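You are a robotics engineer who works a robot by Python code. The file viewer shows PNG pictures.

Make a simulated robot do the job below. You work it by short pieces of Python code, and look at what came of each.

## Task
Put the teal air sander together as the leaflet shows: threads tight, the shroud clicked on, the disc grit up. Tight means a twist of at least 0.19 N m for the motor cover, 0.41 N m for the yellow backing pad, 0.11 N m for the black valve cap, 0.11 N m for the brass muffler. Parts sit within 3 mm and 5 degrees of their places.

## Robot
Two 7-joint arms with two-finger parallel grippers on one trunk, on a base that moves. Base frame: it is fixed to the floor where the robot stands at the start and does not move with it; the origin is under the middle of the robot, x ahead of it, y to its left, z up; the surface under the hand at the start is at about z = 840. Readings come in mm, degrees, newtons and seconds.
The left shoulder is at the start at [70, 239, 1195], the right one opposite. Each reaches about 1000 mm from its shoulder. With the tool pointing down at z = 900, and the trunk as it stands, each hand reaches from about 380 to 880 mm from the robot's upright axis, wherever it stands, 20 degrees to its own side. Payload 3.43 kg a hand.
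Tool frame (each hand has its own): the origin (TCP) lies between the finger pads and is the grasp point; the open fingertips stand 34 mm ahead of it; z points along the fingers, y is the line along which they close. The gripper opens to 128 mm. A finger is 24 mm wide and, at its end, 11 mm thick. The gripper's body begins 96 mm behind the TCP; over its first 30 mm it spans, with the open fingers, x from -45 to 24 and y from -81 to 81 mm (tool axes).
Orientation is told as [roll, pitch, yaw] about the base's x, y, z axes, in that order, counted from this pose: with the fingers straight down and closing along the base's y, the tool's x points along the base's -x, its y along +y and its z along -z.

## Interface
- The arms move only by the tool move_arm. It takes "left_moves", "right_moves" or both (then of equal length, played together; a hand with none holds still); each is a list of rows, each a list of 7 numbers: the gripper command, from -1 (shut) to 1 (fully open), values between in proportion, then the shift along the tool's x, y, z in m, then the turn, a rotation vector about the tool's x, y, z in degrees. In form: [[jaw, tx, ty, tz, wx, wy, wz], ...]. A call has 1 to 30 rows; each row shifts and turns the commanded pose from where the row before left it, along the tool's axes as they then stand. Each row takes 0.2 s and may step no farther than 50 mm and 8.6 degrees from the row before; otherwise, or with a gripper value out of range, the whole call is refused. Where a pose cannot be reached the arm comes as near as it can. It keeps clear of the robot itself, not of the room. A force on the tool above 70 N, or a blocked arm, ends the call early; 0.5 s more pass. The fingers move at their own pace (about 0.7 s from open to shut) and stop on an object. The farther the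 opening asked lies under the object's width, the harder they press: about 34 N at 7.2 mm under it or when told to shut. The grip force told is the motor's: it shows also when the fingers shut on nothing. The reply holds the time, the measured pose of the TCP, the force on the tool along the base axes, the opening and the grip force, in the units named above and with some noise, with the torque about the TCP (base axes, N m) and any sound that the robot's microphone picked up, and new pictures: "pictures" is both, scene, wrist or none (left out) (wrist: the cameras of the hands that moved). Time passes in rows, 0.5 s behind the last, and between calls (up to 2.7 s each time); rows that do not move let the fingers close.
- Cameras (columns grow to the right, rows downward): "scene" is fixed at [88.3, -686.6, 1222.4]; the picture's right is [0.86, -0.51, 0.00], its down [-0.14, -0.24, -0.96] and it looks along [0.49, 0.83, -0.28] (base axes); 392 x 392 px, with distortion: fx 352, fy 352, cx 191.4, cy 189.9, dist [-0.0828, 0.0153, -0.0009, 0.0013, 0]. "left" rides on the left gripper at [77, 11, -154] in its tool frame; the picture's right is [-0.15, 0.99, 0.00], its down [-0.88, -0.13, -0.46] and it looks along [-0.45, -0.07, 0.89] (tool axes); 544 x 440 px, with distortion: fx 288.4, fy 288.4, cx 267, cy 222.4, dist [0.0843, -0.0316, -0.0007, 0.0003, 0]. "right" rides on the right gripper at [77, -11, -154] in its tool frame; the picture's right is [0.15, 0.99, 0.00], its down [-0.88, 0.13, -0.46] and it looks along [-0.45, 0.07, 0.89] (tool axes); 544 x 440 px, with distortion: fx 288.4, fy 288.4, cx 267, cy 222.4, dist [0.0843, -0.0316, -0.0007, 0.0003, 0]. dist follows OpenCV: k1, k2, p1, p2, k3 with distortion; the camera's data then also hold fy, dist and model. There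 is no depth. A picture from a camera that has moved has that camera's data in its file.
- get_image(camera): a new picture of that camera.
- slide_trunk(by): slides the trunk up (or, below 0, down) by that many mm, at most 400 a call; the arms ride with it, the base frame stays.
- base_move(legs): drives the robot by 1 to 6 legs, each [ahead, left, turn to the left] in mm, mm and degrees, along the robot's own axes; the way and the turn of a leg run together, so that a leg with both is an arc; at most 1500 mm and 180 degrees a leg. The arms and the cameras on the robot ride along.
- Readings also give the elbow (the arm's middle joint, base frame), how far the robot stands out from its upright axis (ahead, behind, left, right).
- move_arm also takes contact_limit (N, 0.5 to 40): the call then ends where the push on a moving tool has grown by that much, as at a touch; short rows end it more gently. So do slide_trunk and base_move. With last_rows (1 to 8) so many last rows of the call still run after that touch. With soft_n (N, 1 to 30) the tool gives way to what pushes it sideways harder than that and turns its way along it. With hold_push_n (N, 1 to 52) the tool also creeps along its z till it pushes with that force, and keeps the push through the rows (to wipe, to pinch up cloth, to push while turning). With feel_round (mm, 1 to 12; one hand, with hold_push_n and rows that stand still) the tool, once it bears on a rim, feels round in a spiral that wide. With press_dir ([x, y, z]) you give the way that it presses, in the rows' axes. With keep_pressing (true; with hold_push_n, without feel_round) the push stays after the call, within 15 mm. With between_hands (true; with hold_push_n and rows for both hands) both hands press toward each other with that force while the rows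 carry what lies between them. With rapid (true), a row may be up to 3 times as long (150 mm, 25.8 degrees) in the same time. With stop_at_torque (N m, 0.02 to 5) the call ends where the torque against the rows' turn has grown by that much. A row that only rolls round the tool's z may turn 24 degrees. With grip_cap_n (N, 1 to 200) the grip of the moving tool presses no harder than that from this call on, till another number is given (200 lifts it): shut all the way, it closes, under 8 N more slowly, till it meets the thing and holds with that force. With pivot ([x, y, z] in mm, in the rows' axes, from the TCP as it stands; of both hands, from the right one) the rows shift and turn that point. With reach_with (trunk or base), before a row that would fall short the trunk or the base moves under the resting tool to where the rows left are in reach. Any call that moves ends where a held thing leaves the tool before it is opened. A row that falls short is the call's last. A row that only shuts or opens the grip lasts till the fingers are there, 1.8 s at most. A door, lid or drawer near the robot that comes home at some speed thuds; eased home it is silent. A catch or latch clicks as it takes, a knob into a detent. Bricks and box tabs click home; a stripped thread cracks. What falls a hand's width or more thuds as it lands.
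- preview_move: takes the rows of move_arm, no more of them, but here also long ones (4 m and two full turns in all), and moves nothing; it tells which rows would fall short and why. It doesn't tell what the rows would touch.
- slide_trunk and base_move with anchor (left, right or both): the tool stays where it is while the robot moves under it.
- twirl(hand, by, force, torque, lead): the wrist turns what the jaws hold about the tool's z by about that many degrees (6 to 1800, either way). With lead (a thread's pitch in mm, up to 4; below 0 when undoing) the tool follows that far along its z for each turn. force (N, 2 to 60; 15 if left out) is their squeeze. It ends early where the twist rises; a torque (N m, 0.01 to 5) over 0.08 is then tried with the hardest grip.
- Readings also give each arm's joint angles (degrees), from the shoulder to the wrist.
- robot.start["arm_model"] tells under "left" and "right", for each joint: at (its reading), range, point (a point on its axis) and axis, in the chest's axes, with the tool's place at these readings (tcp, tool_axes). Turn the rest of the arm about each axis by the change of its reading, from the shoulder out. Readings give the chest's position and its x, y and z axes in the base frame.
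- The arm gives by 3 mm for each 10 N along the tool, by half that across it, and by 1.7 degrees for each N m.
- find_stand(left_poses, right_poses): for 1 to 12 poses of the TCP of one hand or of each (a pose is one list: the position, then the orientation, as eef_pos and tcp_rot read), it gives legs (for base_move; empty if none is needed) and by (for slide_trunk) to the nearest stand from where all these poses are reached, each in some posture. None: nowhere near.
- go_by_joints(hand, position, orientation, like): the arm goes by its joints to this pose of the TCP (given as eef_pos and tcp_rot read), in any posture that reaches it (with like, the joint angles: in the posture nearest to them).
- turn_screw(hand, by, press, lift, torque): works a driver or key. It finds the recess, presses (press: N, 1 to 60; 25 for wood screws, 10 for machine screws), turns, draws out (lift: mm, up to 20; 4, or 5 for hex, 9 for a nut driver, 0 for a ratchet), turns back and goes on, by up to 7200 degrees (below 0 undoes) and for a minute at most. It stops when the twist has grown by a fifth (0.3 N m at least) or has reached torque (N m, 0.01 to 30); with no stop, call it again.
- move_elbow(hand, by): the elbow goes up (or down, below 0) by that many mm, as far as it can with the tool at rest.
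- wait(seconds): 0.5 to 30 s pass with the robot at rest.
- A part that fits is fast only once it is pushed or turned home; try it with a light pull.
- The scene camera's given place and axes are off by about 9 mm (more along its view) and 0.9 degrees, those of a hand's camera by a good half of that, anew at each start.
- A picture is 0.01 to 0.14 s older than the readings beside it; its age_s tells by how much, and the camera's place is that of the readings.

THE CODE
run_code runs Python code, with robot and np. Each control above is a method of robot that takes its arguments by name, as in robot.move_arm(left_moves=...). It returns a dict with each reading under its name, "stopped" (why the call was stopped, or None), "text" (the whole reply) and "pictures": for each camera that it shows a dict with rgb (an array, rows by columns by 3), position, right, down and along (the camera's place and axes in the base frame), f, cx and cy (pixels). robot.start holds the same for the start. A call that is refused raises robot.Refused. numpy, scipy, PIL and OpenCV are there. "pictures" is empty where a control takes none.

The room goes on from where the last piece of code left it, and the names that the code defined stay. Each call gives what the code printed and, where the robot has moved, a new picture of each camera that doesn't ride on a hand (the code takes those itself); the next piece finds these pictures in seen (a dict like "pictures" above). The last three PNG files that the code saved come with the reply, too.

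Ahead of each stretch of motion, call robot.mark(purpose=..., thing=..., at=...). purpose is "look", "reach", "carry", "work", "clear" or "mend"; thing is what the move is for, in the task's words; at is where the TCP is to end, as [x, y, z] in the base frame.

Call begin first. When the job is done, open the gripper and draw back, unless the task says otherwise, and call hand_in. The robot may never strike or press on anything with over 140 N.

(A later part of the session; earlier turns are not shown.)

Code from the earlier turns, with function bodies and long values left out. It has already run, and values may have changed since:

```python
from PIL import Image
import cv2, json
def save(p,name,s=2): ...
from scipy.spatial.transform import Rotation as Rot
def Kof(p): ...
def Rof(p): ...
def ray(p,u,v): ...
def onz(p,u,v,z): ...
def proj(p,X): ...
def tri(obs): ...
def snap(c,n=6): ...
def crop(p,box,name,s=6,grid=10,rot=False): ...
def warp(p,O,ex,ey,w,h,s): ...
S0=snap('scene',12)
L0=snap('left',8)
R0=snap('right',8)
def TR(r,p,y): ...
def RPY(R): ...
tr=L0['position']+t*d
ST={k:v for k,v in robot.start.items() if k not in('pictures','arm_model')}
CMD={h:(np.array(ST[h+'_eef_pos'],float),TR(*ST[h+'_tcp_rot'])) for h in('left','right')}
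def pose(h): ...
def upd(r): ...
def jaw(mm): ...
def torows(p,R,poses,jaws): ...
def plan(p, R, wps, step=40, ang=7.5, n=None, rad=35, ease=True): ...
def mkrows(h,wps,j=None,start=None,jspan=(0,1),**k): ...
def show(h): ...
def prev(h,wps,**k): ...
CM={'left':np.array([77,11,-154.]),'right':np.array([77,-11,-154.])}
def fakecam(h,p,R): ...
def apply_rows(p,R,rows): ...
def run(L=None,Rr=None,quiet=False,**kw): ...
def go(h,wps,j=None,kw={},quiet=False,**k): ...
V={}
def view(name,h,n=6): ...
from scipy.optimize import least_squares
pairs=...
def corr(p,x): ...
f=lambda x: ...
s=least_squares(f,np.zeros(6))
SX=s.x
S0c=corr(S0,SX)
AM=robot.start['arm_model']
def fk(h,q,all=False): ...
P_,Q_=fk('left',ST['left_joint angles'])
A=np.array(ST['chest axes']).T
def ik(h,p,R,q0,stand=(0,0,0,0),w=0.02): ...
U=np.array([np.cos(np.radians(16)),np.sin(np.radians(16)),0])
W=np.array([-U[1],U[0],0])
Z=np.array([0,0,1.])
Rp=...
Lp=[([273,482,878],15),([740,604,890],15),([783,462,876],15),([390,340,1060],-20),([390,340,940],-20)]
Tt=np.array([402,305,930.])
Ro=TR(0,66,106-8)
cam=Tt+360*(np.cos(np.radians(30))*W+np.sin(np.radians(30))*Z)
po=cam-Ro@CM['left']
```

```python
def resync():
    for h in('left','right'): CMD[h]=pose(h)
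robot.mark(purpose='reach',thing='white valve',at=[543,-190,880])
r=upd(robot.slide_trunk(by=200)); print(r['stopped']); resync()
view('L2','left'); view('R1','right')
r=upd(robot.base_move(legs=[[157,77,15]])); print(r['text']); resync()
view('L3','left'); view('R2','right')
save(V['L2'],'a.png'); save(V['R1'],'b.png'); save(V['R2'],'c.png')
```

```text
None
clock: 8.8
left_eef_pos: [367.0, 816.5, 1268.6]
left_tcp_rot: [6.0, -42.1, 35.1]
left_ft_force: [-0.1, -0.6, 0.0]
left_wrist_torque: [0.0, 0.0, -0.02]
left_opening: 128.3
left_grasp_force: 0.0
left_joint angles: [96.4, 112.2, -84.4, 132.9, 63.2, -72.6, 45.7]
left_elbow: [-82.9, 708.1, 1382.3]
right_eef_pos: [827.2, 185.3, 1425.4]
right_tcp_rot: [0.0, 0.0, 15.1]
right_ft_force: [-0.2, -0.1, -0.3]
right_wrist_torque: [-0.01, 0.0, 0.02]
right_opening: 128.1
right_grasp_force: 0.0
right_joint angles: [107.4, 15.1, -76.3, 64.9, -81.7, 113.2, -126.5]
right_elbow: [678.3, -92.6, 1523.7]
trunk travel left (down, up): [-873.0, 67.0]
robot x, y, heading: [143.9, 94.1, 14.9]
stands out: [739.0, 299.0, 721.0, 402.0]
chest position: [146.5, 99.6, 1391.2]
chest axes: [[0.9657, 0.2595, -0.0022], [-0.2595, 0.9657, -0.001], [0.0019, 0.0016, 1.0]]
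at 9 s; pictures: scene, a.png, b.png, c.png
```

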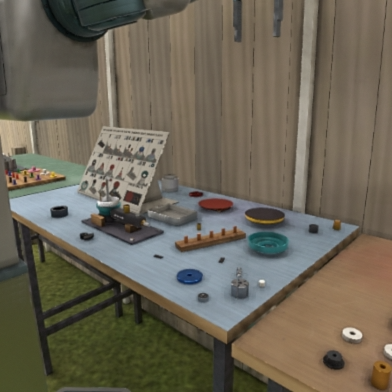

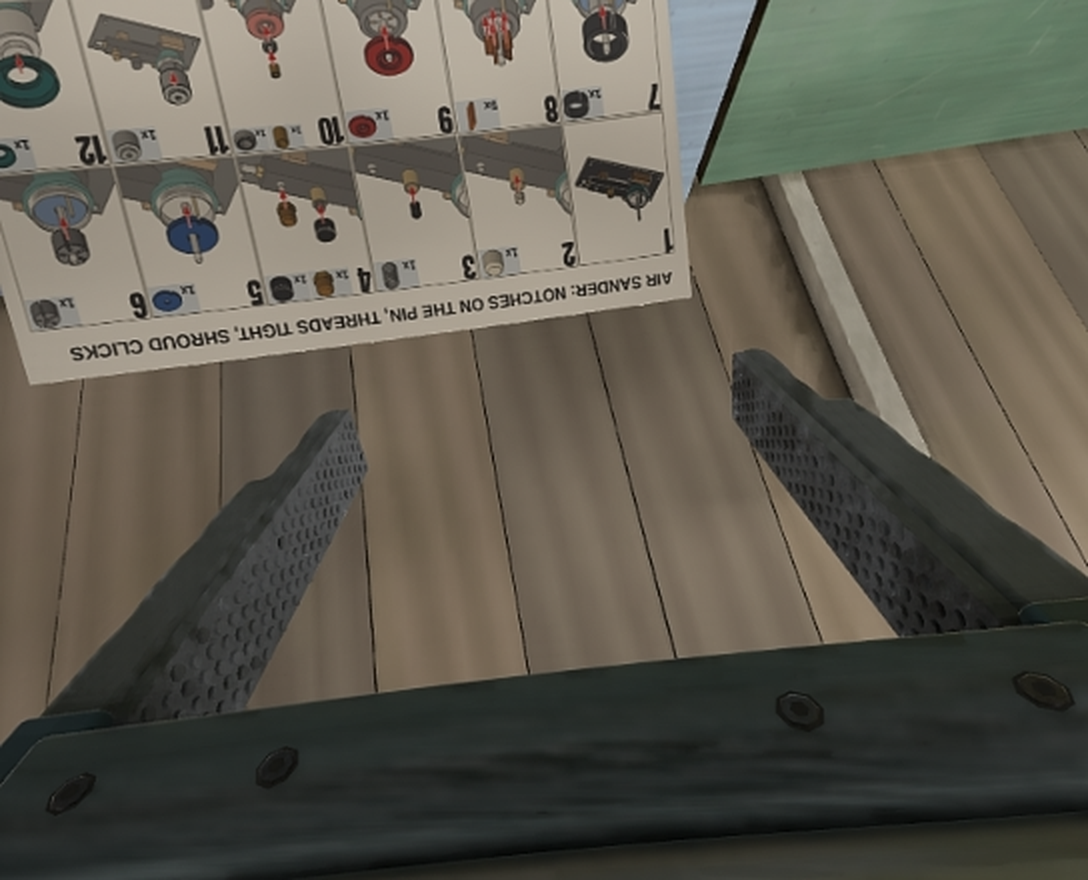

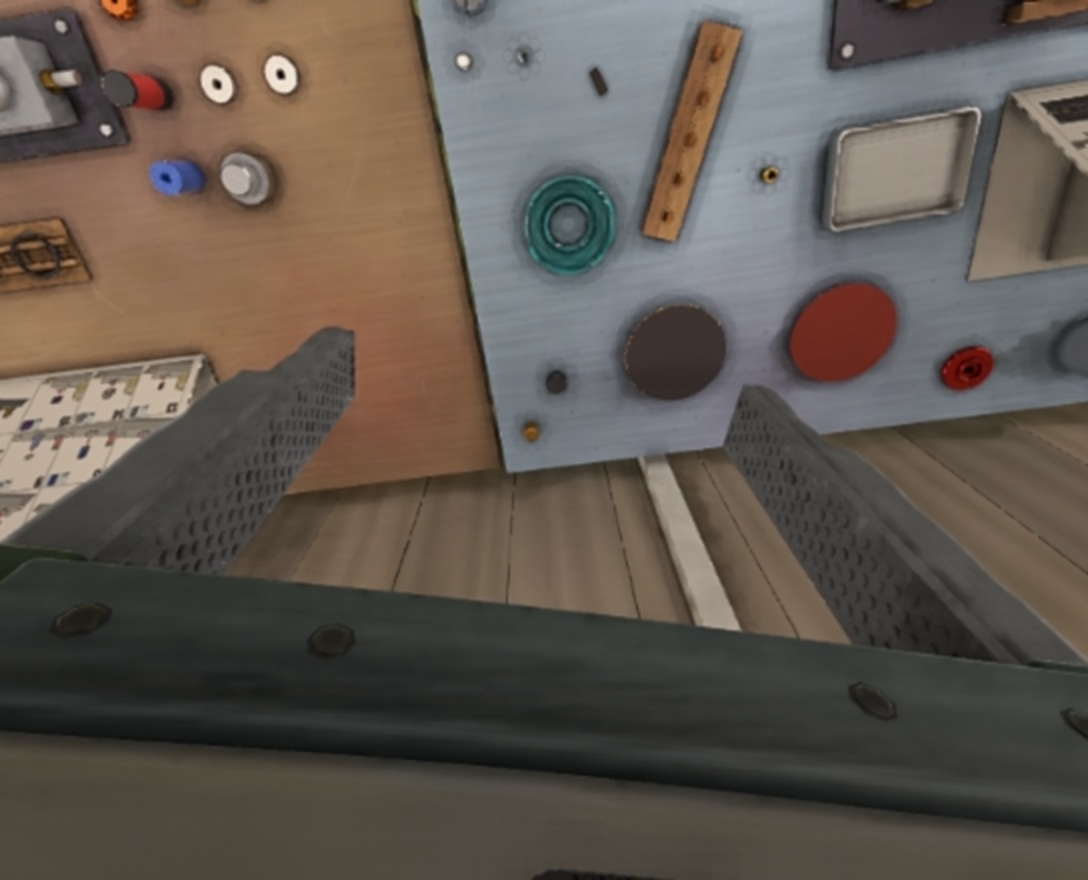

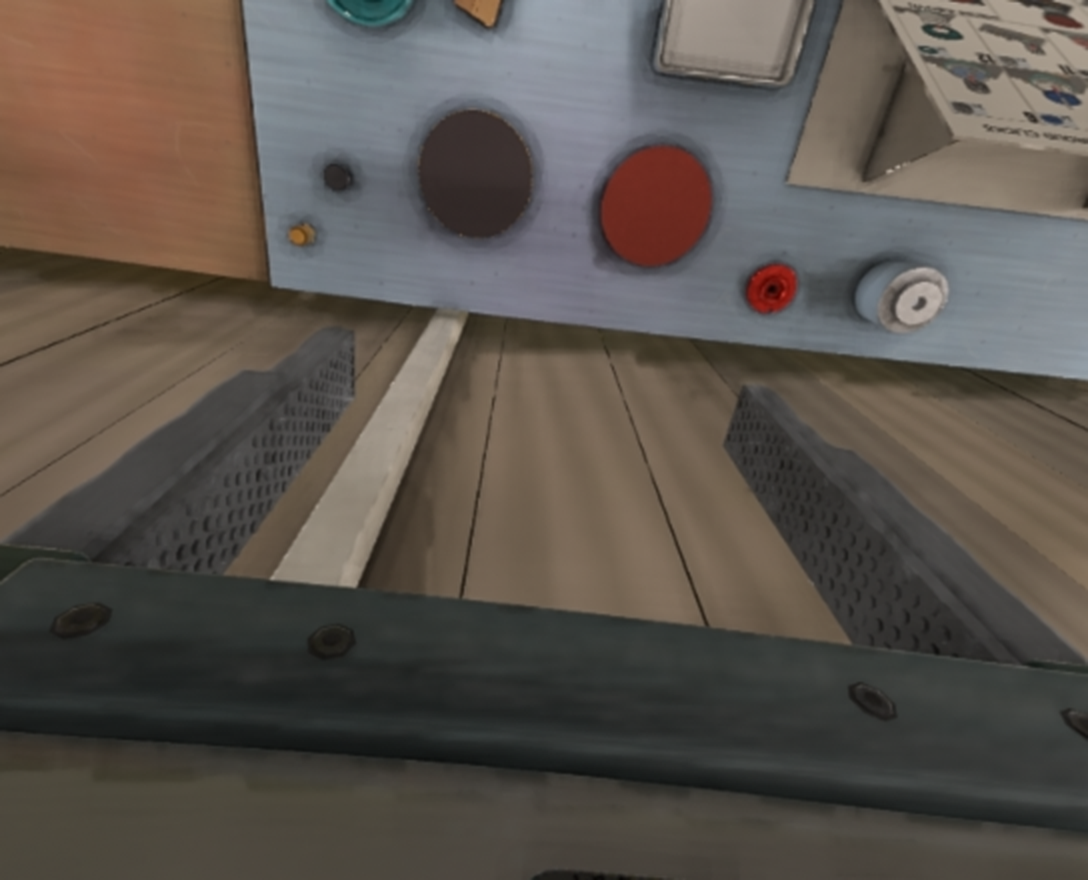

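```python
def dirv(a): return np.array([np.cos(np.radians(a)),np.sin(np.radians(a)),0])
az=117
Ro=TR(0,66,az-8); cam=Tt+350*(np.cos(np.radians(31))*dirv(az)+np.sin(np.radians(31))*Z); po=cam-Ro@CM['left']
print(cam,po,proj(fakecam('left',po,Ro),[Tt,[390,340,1000],[418,252,905],[273,482,860],[300,256,850]]))
print([ (po+Ro@np.array([0,s*70,34])).round() for s in(-1,1)])
prev('left',[(po,Ro)],step=45,ang=7.8)
pr=(np.array([545,-165,1090.]),TR(0,0,20))
prev('right',[pr])
print(ik('left',po,Ro,np.array([70,80,-90,100,75,-85,100.]),(144,94,15,198)))
```

```text
[ 265.8   572.31 1110.26] [311.81 472.48 977.28] [[235.75 122.15]
 [217.32  72.7 ]
 [241.71 115.12]
 [326.49 321.24]
 [330.62 156.63]]
[array([388., 466., 963.]), array([256., 420., 963.])]
18 rows
every row is in reach
16 rows
right hand would fall short: row 14, 15, 16 (row 14: joint 4 at its end (1 is at the shoulder); short by 25.0 mm and 0.0 degrees; the last pose is in reach with the trunk moved by -250.0 mm; with reach_with the robot looks for a place from which the rows are in reach)
(array([ -7.,  87., -53., 115., 164., -41.,  41.]), np.float64(0.2), array([  54.,  758., 1343.]))
at 9 s; pictures: scene
```

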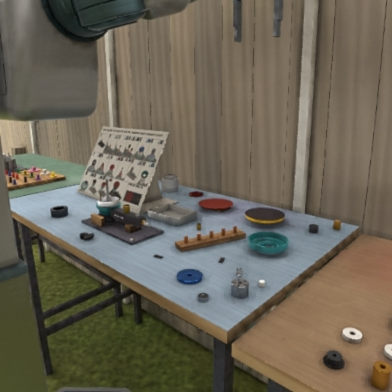

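```python
def go2(lw,rw,lj=None,rj=None,kw={},**k):
    n=max(len(mkrows('left',lw,lj,**k)),len(mkrows('right',rw,rj,**k)))
    return run(mkrows('left',lw,lj,n=n,**k),mkrows('right',rw,rj,n=n,**k),**kw)
az=113
Ro=TR(0,66,az-8); cam=Tt+355*(np.cos(np.radians(31))*dirv(az)+np.sin(np.radians(31))*Z); po=cam-Ro@CM['left']
OBS=(po,Ro)
pr=(np.array([590,-165,1000.]),TR(0,0,20))
prev('right',[pr]); prev('left',[OBS],step=45,ang=7.8)
robot.mark(purpose='reach',thing='white valve',at=pr[0].tolist())
r=go2([OBS],[pr],None,jaw(70),step=44,ang=7.8)
view('L4','left',10); view('R3','right',8); save(V['L4'],'a.png'); save(V['R3'],'b.png')
```

```text
16 rows
every row is in reach
17 rows
every row is in reach
left pos [322.2 482.9 978.9] rot [ -0.2  65.9 104.8] F [0.6, 0.0, 1.2] T [-0.01, -0.01, 0.01] open 128.3 grip 0.0 q [55.4, 86.3, -114.2, 113.7, 164.2, -43.3, 40.9] stop None
   err [ 0.17  0.59 -0.96]
right pos [ 589.9 -164.2  999.8] rot [-0.1  0.  20.1] F [-0.2, -0.5, -0.3] T [0.01, -0.03, 0.01] open 69.5 grip 0.0 q [78.2, 75.2, -108.5, 136.9, -114.8, 72.3, -119.0] stop None
   err [-0.1  0.8 -0.2]
    ["left joints allow a turn about the tool's z of: [210.0, -130.0]", "right joints allow a turn about the tool's z of: [290.0, -50.0]"]
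at 14 s; pictures: scene, a.png, b.png
```

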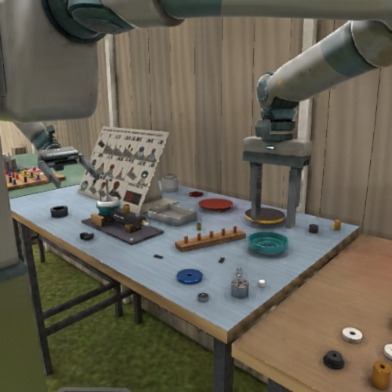

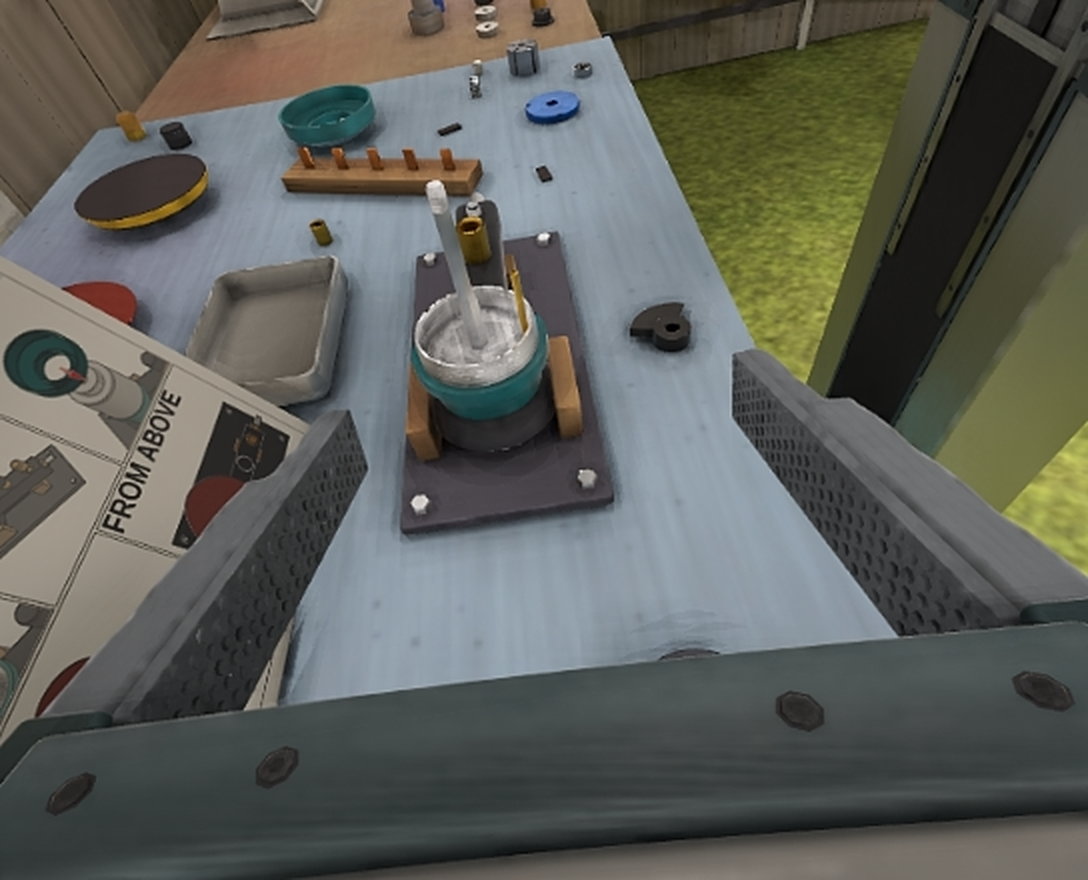

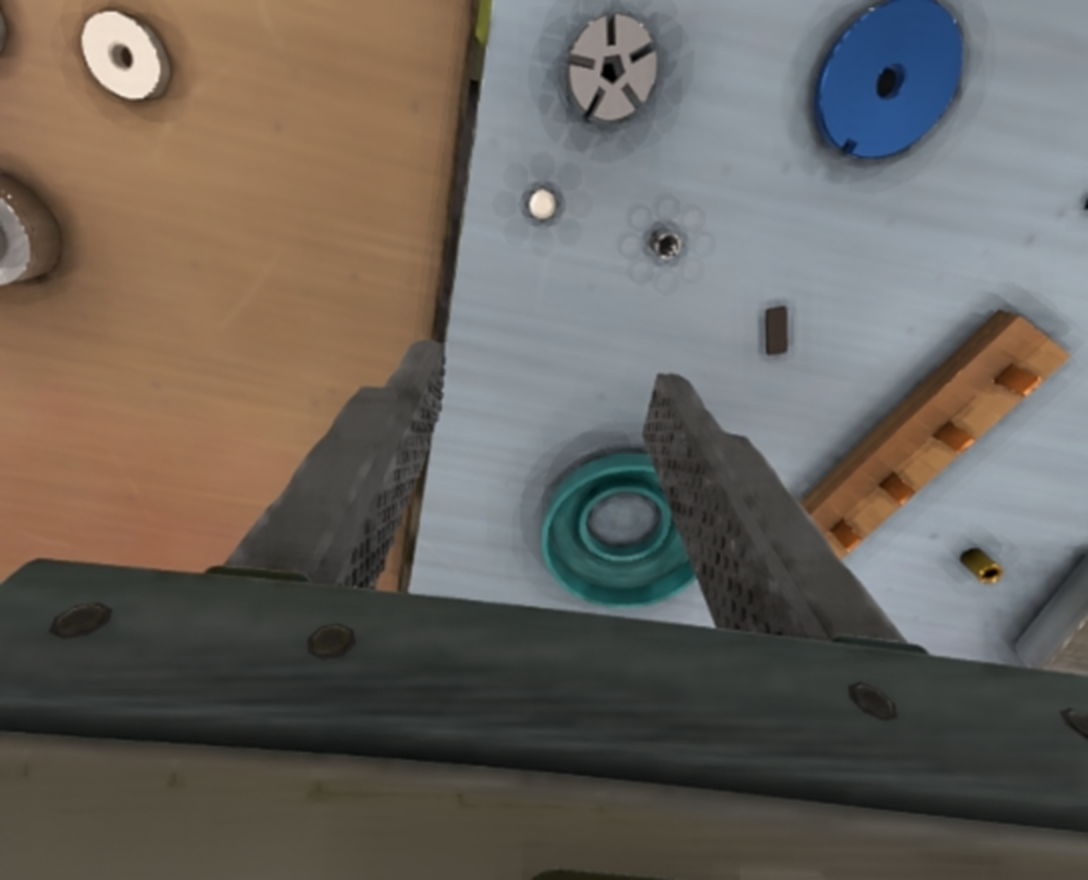

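```python
crop(V['L4'],(195,80,355,215),'a.png',8)
crop(V['R3'],(250,0,490,185),'b.png',6)
crop(V['L4'],(40,10,320,130),'c.png',5)
```

```text
at 14 s; pictures: a.png, b.png, c.png
```

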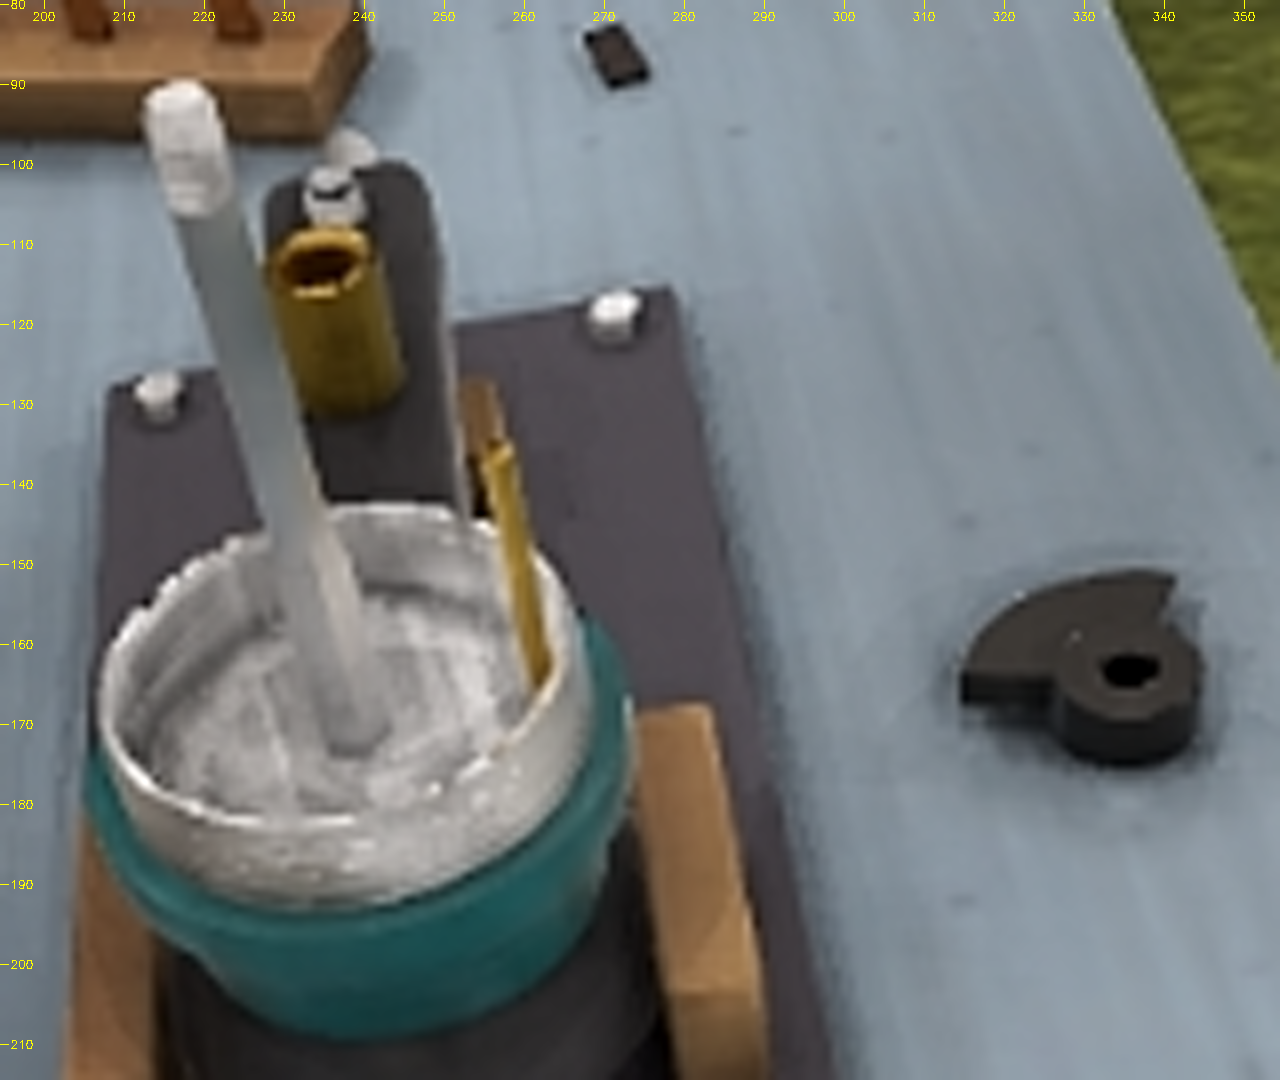

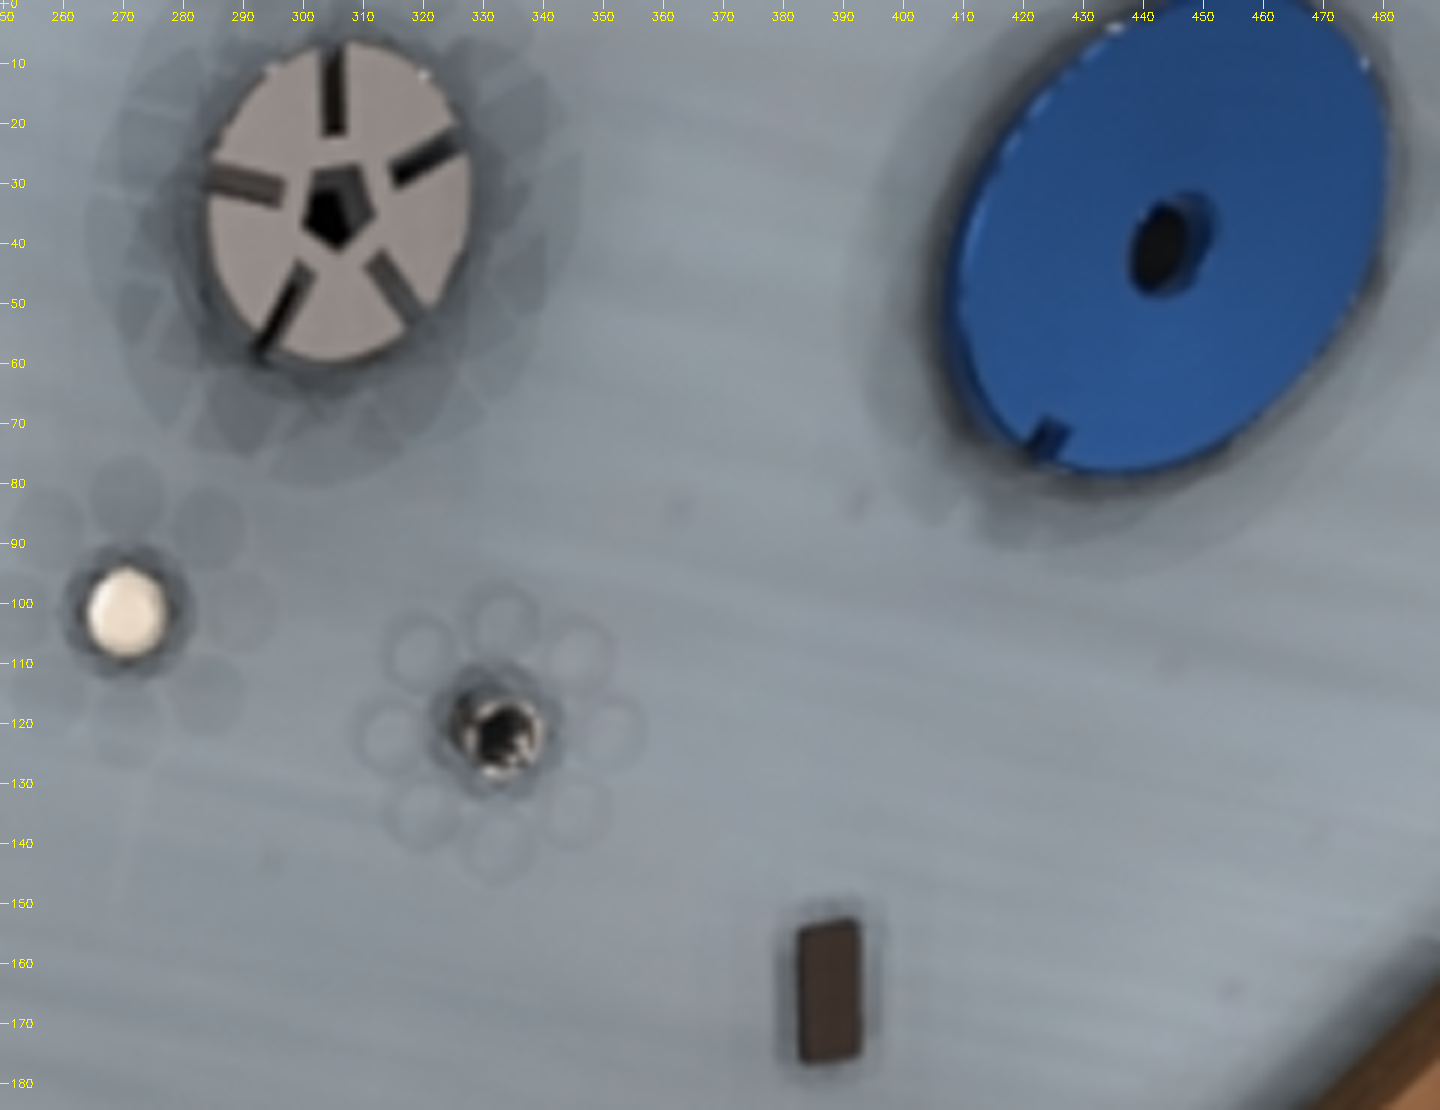

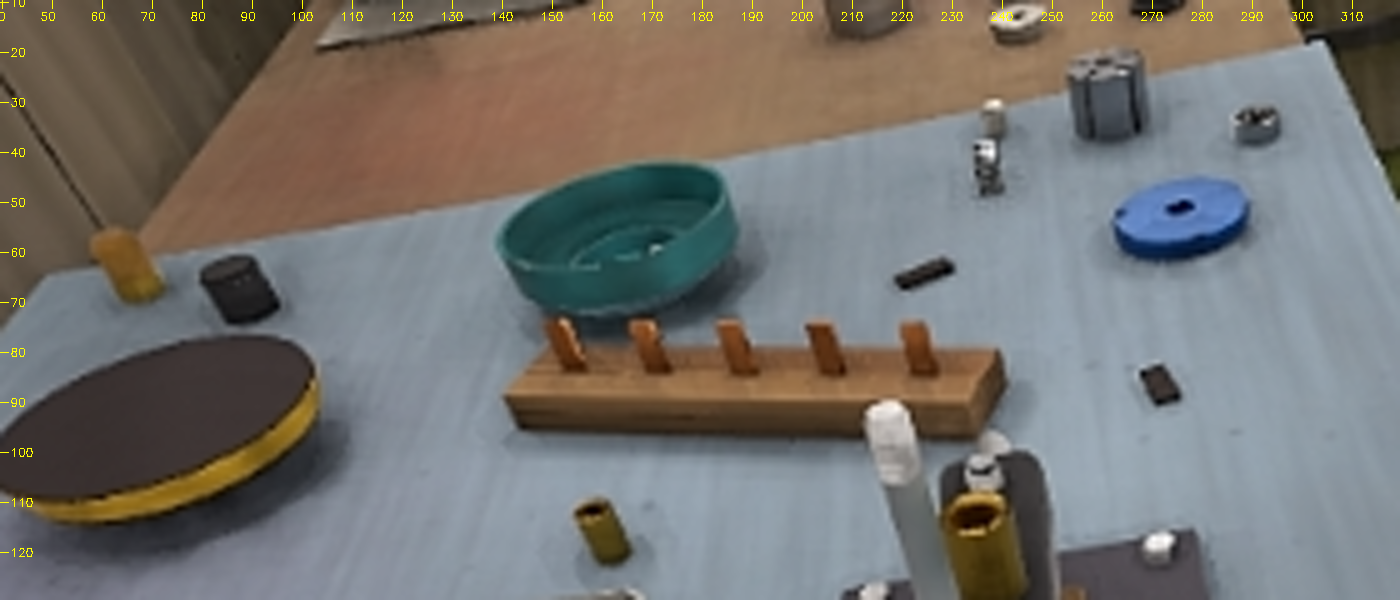

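```python
def sheet(items,name,hw=14,s=9,cols=5):
    tiles=[]
    for it in items:
        vn,u,v=it[:3]; p=V[vn]; x0=int(round(u))-hw; y0=int(round(v))-hw
        img=cv2.copyMakeBorder(p['rgb'],60,60,60,60,cv2.BORDER_CONSTANT)[y0+60:y0+60+2*hw+1,x0+60:x0+60+2*hw+1]
        t=np.ascontiguousarray(cv2.resize(img,None,fx=s,fy=s,interpolation=cv2.INTER_CUBIC))
        cv2.drawMarker(t,(int((u-x0+.5)*s),int((v-y0+.5)*s)),(255,0,255),cv2.MARKER_CROSS,10,1)
        for k in range(-hw,hw+1):
            if (x0+hw+k)%5==0: cv2.line(t,(int((k+hw+.5)*s),t.shape[0]-6),(int((k+hw+.5)*s),t.shape[0]),(255,255,0),1)
            if (y0+hw+k)%5==0: cv2.line(t,(0,int((k+hw+.5)*s)),(6,int((k+hw+.5)*s)),(255,255,0),1)
        cv2.putText(t,f"{it[3] if len(it)>3 else ''} {vn} {u:.1f},{v:.1f}",(8,13),0,.45,(255,255,0),1); tiles.append(t)
    while len(tiles)%cols: tiles.append(tiles[0]*0)
    Image.fromarray(np.vstack([np.hstack(tiles[i:i+cols]) for i in range(0,len(tiles),cols)])).save(name)
PT={
'spacer':{'L0':(117.7,176.2),'R0':(430.2,91.5),'R1':(384.7,86.8),'R3':(494.5,286.2),'L4':(158.3,111.4)},
'white':{'R0':(216.3,11.6),'R1':(231.2,30.2),'R3':(270.6,101.5),'L4':(238.0,31.0)},
'cap':{'R0':(281.0,226.0),'R1':(277.5,191),'R2':(167.5,88),'L4':(85.8,63.6)},
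'boltA':{'L0':(112,90.6),'R0':(490.3,4.2),'R1':(423.3,25),'L4':(214.2,128.2)},
'boltB':{'L0':(60.8,12.3),'L4':(271.3,117.8)},
'dv':{'R0':(311.6,26.8),'R1':(299,40.3),'R3':(387.8,164.8),'L4':(224.4,64)},
'bush':{'L0':(115,12.8),'L4':(234.3,112.4)},
'corner':{'R0':(249.8,278),'R1':(253.3,235.5),'R2':(135.6,143),'L4':(49,64)},
'w1':{'R0':(89.5,21.8),'R1':(140.3,37),'R3':(60.5,27.5),'L4':(243,13)},
}
sheet([(vn,*uv,k) for k in PT for vn,uv in PT[k].items()],'a.png',hw=12,s=9,cols=6)
for n in V: 
    p=V[n]
    if p.get('tcp'): print(n,p['tcp'][1].T@(p['position']-p['tcp'][0]),(Rof(p)@p['tcp'][1]).round(4).tolist())
```

```text
L1 [  78.77   12.12 -152.28] [[-0.1483, 0.9889, 0.0037], [-0.8797, -0.1303, -0.4573], [-0.4518, -0.0711, 0.8894]]
L2 [  78.08   11.17 -152.73] [[-0.1476, 0.9891, 0.0031], [-0.8799, -0.13, -0.4569], [-0.4516, -0.0702, 0.8895]]
R1 [  77.57  -10.27 -153.45] [[0.1463, 0.9892, 0.0012], [-0.8799, 0.1308, -0.4567], [-0.452, 0.0658, 0.8896]]
L3 [  77.     12.41 -151.73] [[-0.1477, 0.9891, 0.0002], [-0.8812, -0.1315, -0.454], [-0.449, -0.0672, 0.8911]]
R2 [  76.31  -10.28 -155.1 ] [[0.1454, 0.9893, 0.0011], [-0.8808, 0.13, -0.4553], [-0.4506, 0.0653, 0.8904]]
L4 [  77.38    9.91 -154.72] [[-0.147, 0.9891, 0.0009], [-0.8814, -0.1305, -0.454], [-0.449, -0.0676, 0.891]]
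R3 [  77.31  -10.74 -153.78] [[0.146, 0.9893, -0.0036], [-0.8805, 0.1283, -0.4565], [-0.4512, 0.0699, 0.8898]]
at 14 s; pictures: a.png
```

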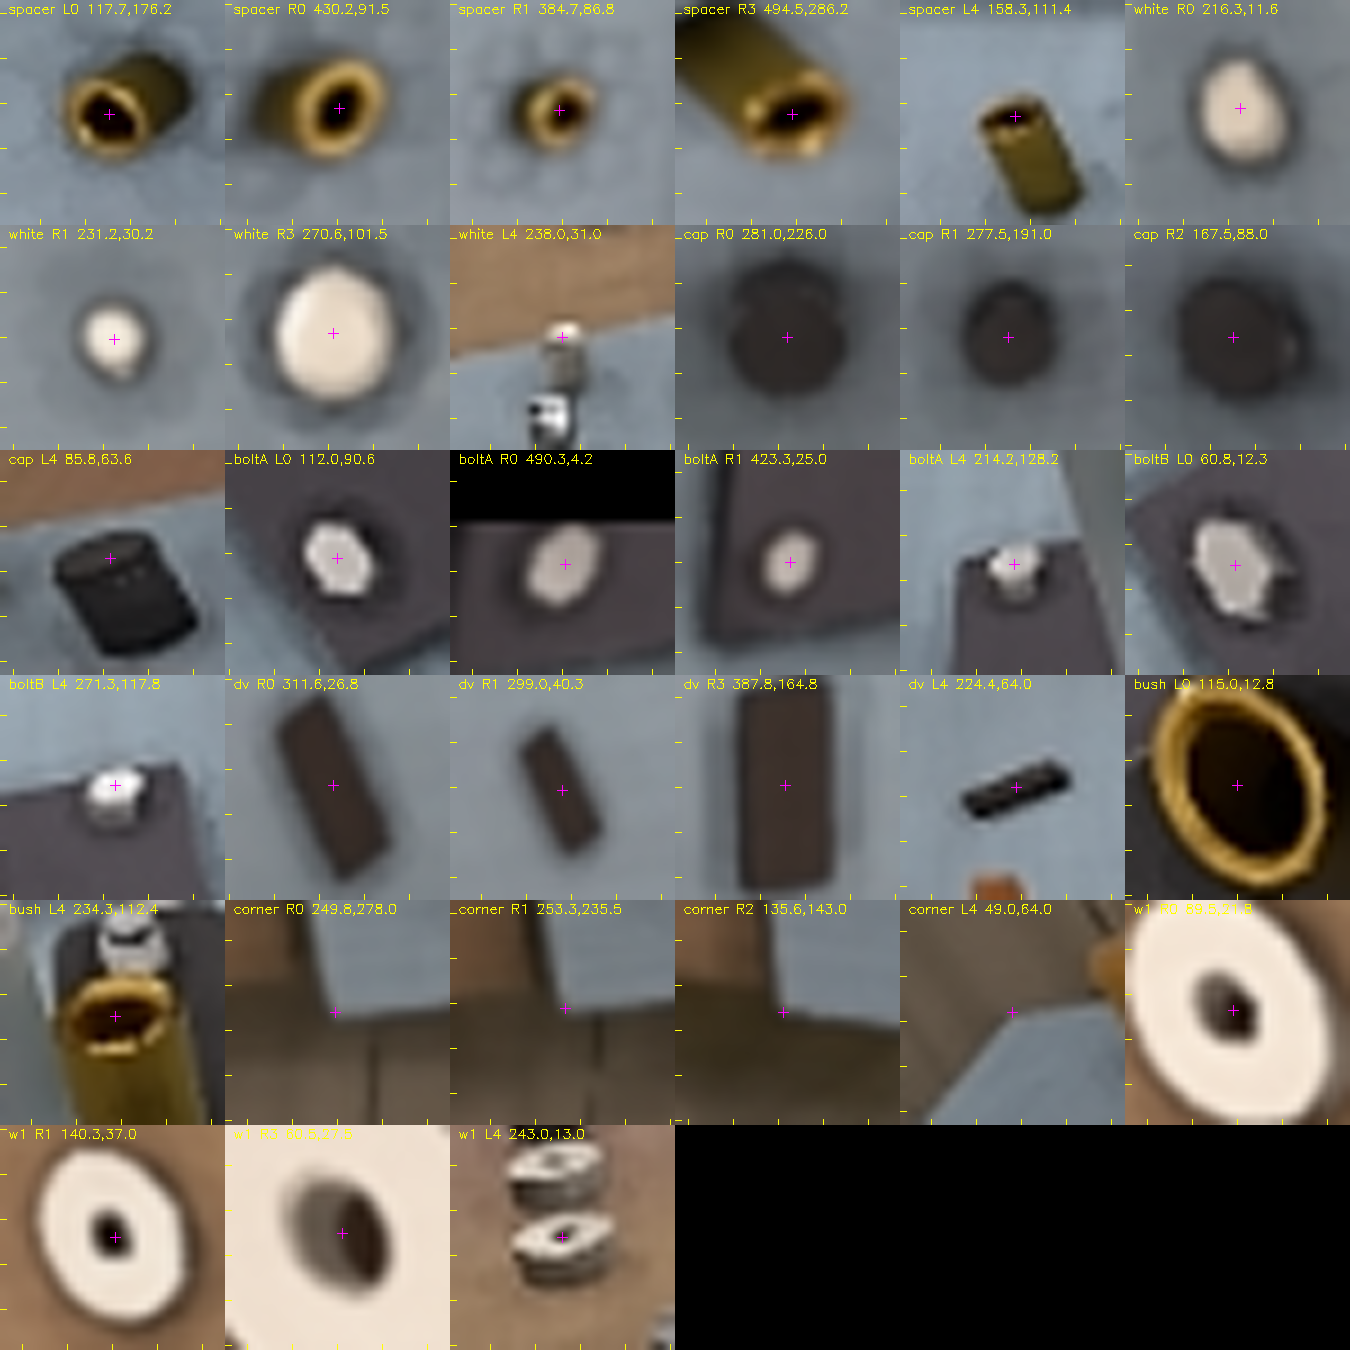

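```python
for h in('left','right'):
    for i in range(5):
        r=robot.get_image(camera=h); p=r['pictures'][h]; print(h,p['position'],np.array(p['along'])*100,p['age_s'],list(r.keys()))
    print(V['L4' if h=='left' else 'R3']['position'])
a=robot.get_image(camera='right')['pictures']['right']['rgb'].astype(float);b=robot.get_image(camera='right')['pictures']['right']['rgb'].astype(float)
print((a-b).std())
r=robot.preview_move(right_moves=[[0,0,0,0,0,0,0]]); print(r)
```

```text
left [ 284.1  586.2 1112.7] [ 22.92 -59.08 -77.36] 0.044 ['stopped', 'text', 'taken', 'pictures']
left [ 284.1  586.2 1112.7] [ 22.92 -59.08 -77.36] 0.044 ['stopped', 'text', 'taken', 'pictures']
left [ 284.1  586.2 1112.7] [ 22.92 -59.08 -77.36] 0.044 ['stopped', 'text', 'taken', 'pictures']
left [ 284.1  586.2 1112.7] [ 22.92 -59.08 -77.36] 0.044 ['stopped', 'text', 'taken', 'pictures']
left [ 284.1  586.2 1112.7] [ 22.92 -59.08 -77.36] 0.044 ['stopped', 'text', 'taken', 'pictures']
[ 284.1  586.2 1112.7]
right [ 520.9 -200.6 1153.6] [ 40.02  21.92 -88.99] 0.035 ['stopped', 'text', 'taken', 'pictures']
right [ 520.9 -200.6 1153.6] [ 40.02  21.92 -88.99] 0.035 ['stopped', 'text', 'taken', 'pictures']
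right [ 520.9 -200.6 1153.6] [ 40.02  21.92 -88.99] 0.035 ['stopped', 'text', 'taken', 'pictures']
right [ 520.9 -200.6 1153.6] [ 40.02  21.92 -88.99] 0.035 ['stopped', 'text', 'taken', 'pictures']
right [ 520.9 -200.6 1153.6] [ 40.02  21.92 -88.99] 0.035 ['stopped', 'text', 'taken', 'pictures']
[ 520.9 -200.6 1153.6]
1.3514958033309081
{'stopped': None, 'text': 'every row is in reach', 'every row is in reach': '', 'pictures': {}}
at 14 s; pictures: scene
```

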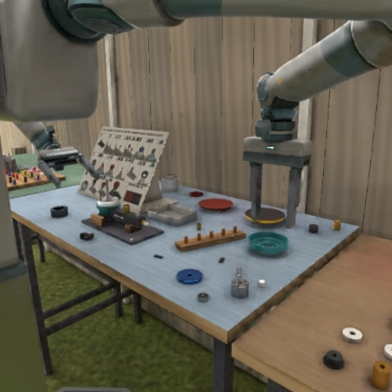

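```python
def camM(h):
    s=-1 if h=='left' else 1; a=np.radians(8.45); t=np.radians(27.05)
    r=np.array([s*np.sin(a),np.cos(a),0]); f=np.array([-np.cos(a),s*np.sin(a),0])
    return np.array([r,f*np.cos(t)-Z*np.sin(t),f*np.sin(t)+Z*np.cos(t)])
CM={'left':np.array([77,11.4,-154.]),'right':np.array([77,-11.4,-154.])}
def toolof(p):
    R=Rot.from_matrix(Rof(p).T@camM(p['h'])).as_matrix(); return p['position']-R@CM[p['h']],R
CAL={'left':np.zeros(6),'right':np.zeros(6)}
def mkcam(h,P,R,cal=None,base=None):
    x=CAL[h] if cal is None else cal
    q=dict(base or V['L0' if h=='left' else 'R0']); A=R@Rot.from_rotvec(x[3:6],degrees=True).as_matrix()@camM(h).T
    q['position']=P+R@(CM[h]+x[:3]); q['right'],q['down'],q['along']=A.T; return q
def C(n,cal=None):
    p=V[n]
    if p['h']=='scene': return corr(p,SX)
    if 'T' not in p: p['T']=toolof(p)
    return mkcam(p['h'],*p['T'],cal,p)
def Tc(n): return mkcam(V[n]['h'],np.zeros(3),np.eye(3),None,V[n])
items=[]
for n,o in(('R2',128.1),('R3',69.5),('L2',128.3)):
    for sy in(-1,1):
        uv=proj(Tc(n),[[0,sy*o/2,34],[12,sy*o/2,34],[-12,sy*o/2,34]]); print(n,uv.tolist()); items.append((n,*uv[0]))
sheet(items,'a.png',hw=25,s=9,cols=3)
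```

```text
R2 [[174.06261424883718, 186.37482581742455], [173.99284675814738, 169.35739321353978], [174.08633497684608, 202.43675695958586]]
R2 [[355.87492143849056, 211.4478953009516], [360.9302399197725, 195.87953132439864], [351.1268966082864, 226.1846477049336]]
R3 [[217.3417940673498, 192.48974957037294], [218.5269645758383, 175.92648534007435], [216.1973373379267, 208.1404026335931]]
R3 [[315.4025420513679, 206.0075550420439], [319.32775503699656, 190.21836453698404], [311.7087420642747, 220.95010297206042]]
L2 [[178.03604132582757, 211.47029683813133], [172.9835708356606, 195.9087990770217], [182.78249426204724, 226.20111926763693]]
L2 [[360.14366389033455, 186.33972933835292], [360.2208898923959, 169.3141867448678], [360.1140280111867, 202.4092774028589]]
at 14 s; pictures: a.png
```

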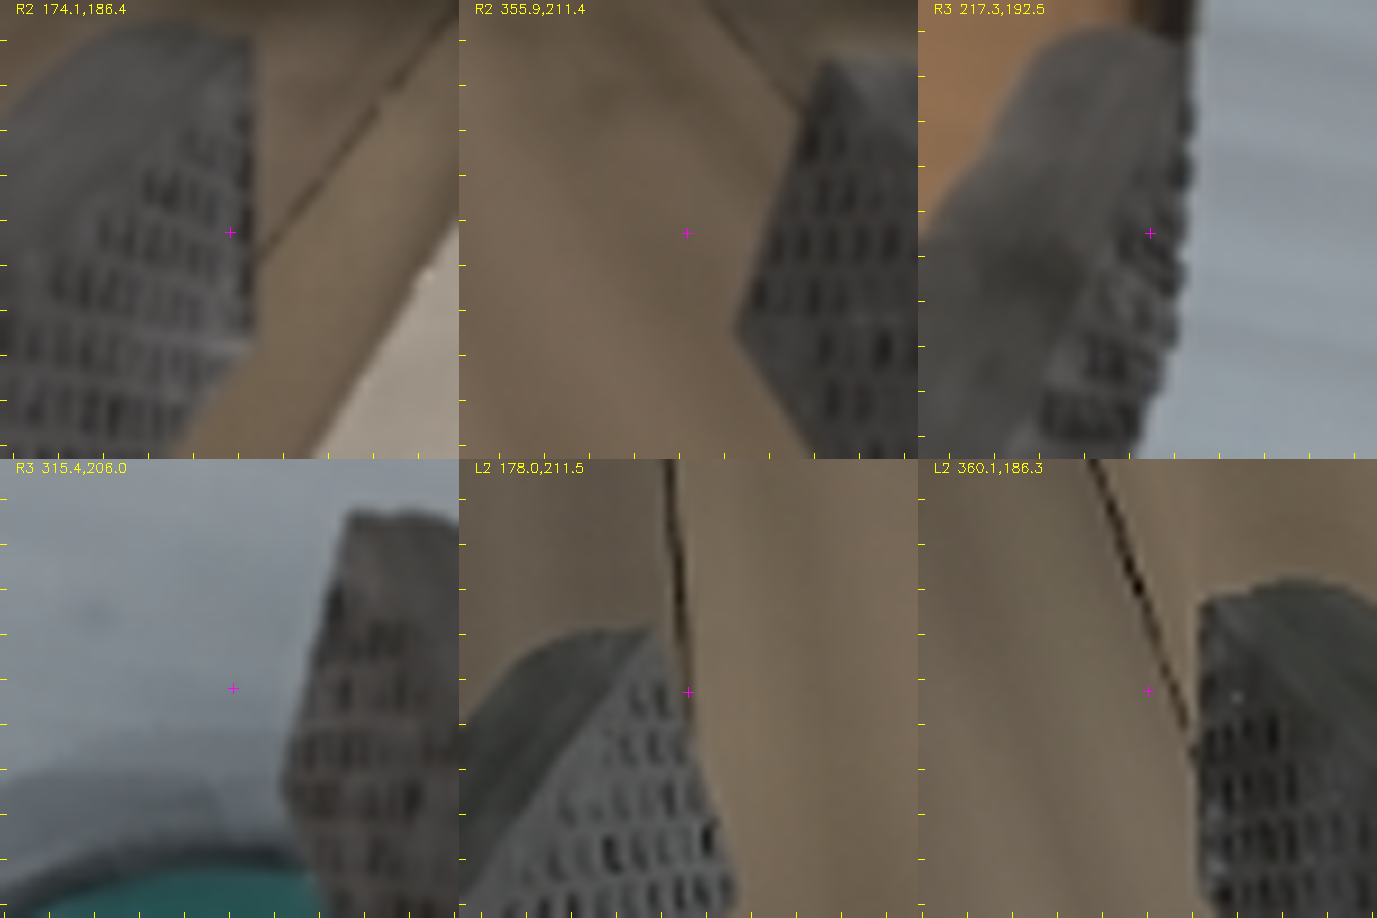

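```python
FING=[('R2',-1,128.1,1,176.5,164.9),('R2',-1,128.1,-1,176.9,198.3),('R2',1,128.1,1,370.6,191.9),('R2',1,128.1,-1,360.9,222.4),('R3',-1,69.5,-1,220.4,204.3),('R3',1,69.5,1,328.2,186.4),('R3',1,69.5,-1,320.7,216.7),
('L2',-1,128.3,1,174.1,204.3),('L2',-1,128.3,-1,183.5,233.9),('L2',1,128.3,1,365.7,176.5),('L2',1,128.3,-1,365.6,206.7)]
PT['white']['L4']=(238.2,30.6);PT['cap']['L4']=(85.3,63.0);PT['cap']['R0']=(281,226.6);PT['cap']['R1']=(277.7,191.3);PT['cap']['R2']=(167.5,88.2);PT['w1']['R1']=(140,36.8);PT['w1']['R3']=(60.2,27.5);PT['w1']['R0']=(88.9,21.5);PT['corner']['R0']=(249.8,278.5)
PT['dv']['R3']=(387.8,164.6);PT['dv']['L4']=(224.3,63.8)
CIR={}   # name -> {'x':[cx,cy,cz,r],'e':{view:uv}}
def cres(c,x,uv,nrm=None):
    # px distance of edge pixels from the projected level circle
    n=cv2.undistortPoints(uv.reshape(-1,1,2).astype(float),Kof(c),np.array(c['dist'],float))[:,0]
    d=np.c_[n,np.ones(len(n))]@Rof(c); t=(x[2]-c['position'][2])/d[:,2]; P=c['position']+d*t[:,None]
    a=np.arctan2(P[:,1]-x[1],P[:,0]-x[0])
    for it in range(2):
        f=lambda a:proj(c,np.c_[x[0]+x[3]*np.cos(a),x[1]+x[3]*np.sin(a),np.full(len(a),x[2])])
        q=f(a); T=(f(a+1e-3)-q)/1e-3; a=a+np.clip(((uv-q)*T).sum(1)/(T*T).sum(1),-.3,.3)
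    q=f(a); T=f(a+1e-3)-q; T/=np.linalg.norm(T,axis=1)[:,None]
    return (uv-q)[:,0]*T[:,1]-(uv-q)[:,1]*T[:,0]
def BA(verbose=True):
    global XP,FN
    names=list(PT); cn=list(CIR)
    x0=np.r_[CAL['left'],CAL['right'],0,0,0,np.ravel([tri([(C(v),*uv) for v,uv in PT[k].items()])[0] for k in names]),np.ravel([CIR[k]['x'] for k in cn])]
    vs=set(v for k in names for v in PT[k])|set(v for k in cn for v in CIR[k]['e'])
    def f(x,rep=False):
        cal={'left':x[:6],'right':x[6:12]}; cs={v:C(v,cal[V[v]['h']]) for v in vs}; out=[]
        for i,k in enumerate(names):
            rr={v:(proj(cs[v],x[15+3*i:18+3*i])[0]-uv) for v,uv in PT[k].items()}; out+=[r/.4 for r in rr.values()]
            if rep: print(k,x[15+3*i:18+3*i],{v:r.round(1).tolist() for v,r in rr.items()})
        o=15+3*len(names)
        for i,k in enumerate(cn):
            s=''
            for v,uv in CIR[k]['e'].items():
                r=cres(cs[v],x[o+4*i:o+4*i+4],uv); out.append(r/.25*np.sqrt(min(1,8/len(r)))); s+=f' {v}:{np.sqrt(np.mean(r*r)):.2f}'
            if rep: print(k,x[o+4*i:o+4*i+4],s)
        for v,sy,op,sx,u,w in FING:
            h=V[v]['h']; c=mkcam(h,np.zeros(3),np.eye(3),cal[h]); r=proj(c,[sx*(12+x[12]),sy*(op/2+x[13]),34+x[14]])[0]-(u,w); out.append(r/.6)
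            if rep: print('f',r.round(1),end='')
        out+=[x[:3]/3,x[3:6]/.4,x[6:9]/3,x[9:12]/.4,x[12:15]/.5]
        return np.concatenate(out)
    s=least_squares(f,x0,loss='soft_l1',f_scale=2)
    CAL['left'],CAL['right']=s.x[:6].copy(),s.x[6:12].copy(); FN=s.x[12:15]
    XP={k:s.x[15+3*i:18+3*i] for i,k in enumerate(names)}
    o=15+3*len(names)
    for i,k in enumerate(cn): CIR[k]['x']=s.x[o+4*i:o+4*i+4].copy()
    if verbose: f(s.x,True)
    sd=np.sqrt(np.diag(np.linalg.pinv(s.jac.T@s.jac)))
    print('\n',CAL,FN,'sd',sd[:12])
BA()
```

```text
spacer [603.9  159.34 857.48] {'L0': [-0.2, 0.3], 'R0': [-0.4, 0.2], 'R1': [0.5, 0.0], 'R3': [0.3, -0.2], 'L4': [0.0, 0.3]}
white [ 546.11 -186.47  851.36] {'R0': [-0.2, 0.3], 'R1': [0.0, -0.7], 'R3': [0.0, 0.1], 'L4': [0.1, 0.0]}
cap [876.98 -36.09 858.65] {'R0': [0.0, 0.0], 'R1': [0.2, 0.1], 'R2': [-0.2, -0.2], 'L4': [-0.1, 0.1]}
boltA [487.53 199.13 853.18] {'L0': [0.2, -0.3], 'R0': [-0.4, 0.4], 'R1': [0.5, -0.3], 'L4': [0.1, -0.4]}
boltB [398.11 173.33 852.86] {'L0': [-0.1, -0.1], 'L4': [-0.3, 0.2]}
dv [542.8  -44.49 841.77] {'R0': [-0.2, 0.3], 'R1': [-0.1, -0.3], 'R3': [0.2, 0.2], 'L4': [0.4, 0.0]}
bush [419.99 263.54 919.44] {'L0': [0.0, 0.0], 'L4': [0.1, -0.1]}
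corner [1030.23  -83.36  839.65] {'R0': [-0.1, -0.0], 'R1': [0.2, 0.3], 'R2': [-0.1, -0.5], 'L4': [-0.3, 0.2]}
w1 [ 585.96 -380.28  826.74] {'R0': [0.3, 0.5], 'R1': [-0.1, -0.3], 'R3': [-0.1, -0.1], 'L4': [0.4, -0.2]}
f [0.1 0.4]f [-0.1  0. ]f [ 0.4 -0.2]f [ 0.1 -0.4]f [-0.3 -0.3]f [-0.1 -0.2]f [-0.4  0.2]f [-0.   0.1]f [ 0.3 -0.6]f [-0.2 -0.6]f [-0.3  0.9]
 {'left': array([ 4.94, -2.2 ,  4.49, -0.35, -0.45,  0.38]), 'right': array([-5.84, -3.73,  3.27, -0.17,  0.22,  0.32])} [-0.47  0.71 -0.45] sd [0.6  0.44 0.94 0.07 0.1  0.13 0.49 0.31 0.99 0.05 0.05 0.07]
at 14 s; pictures: none, as the robot has not moved
```

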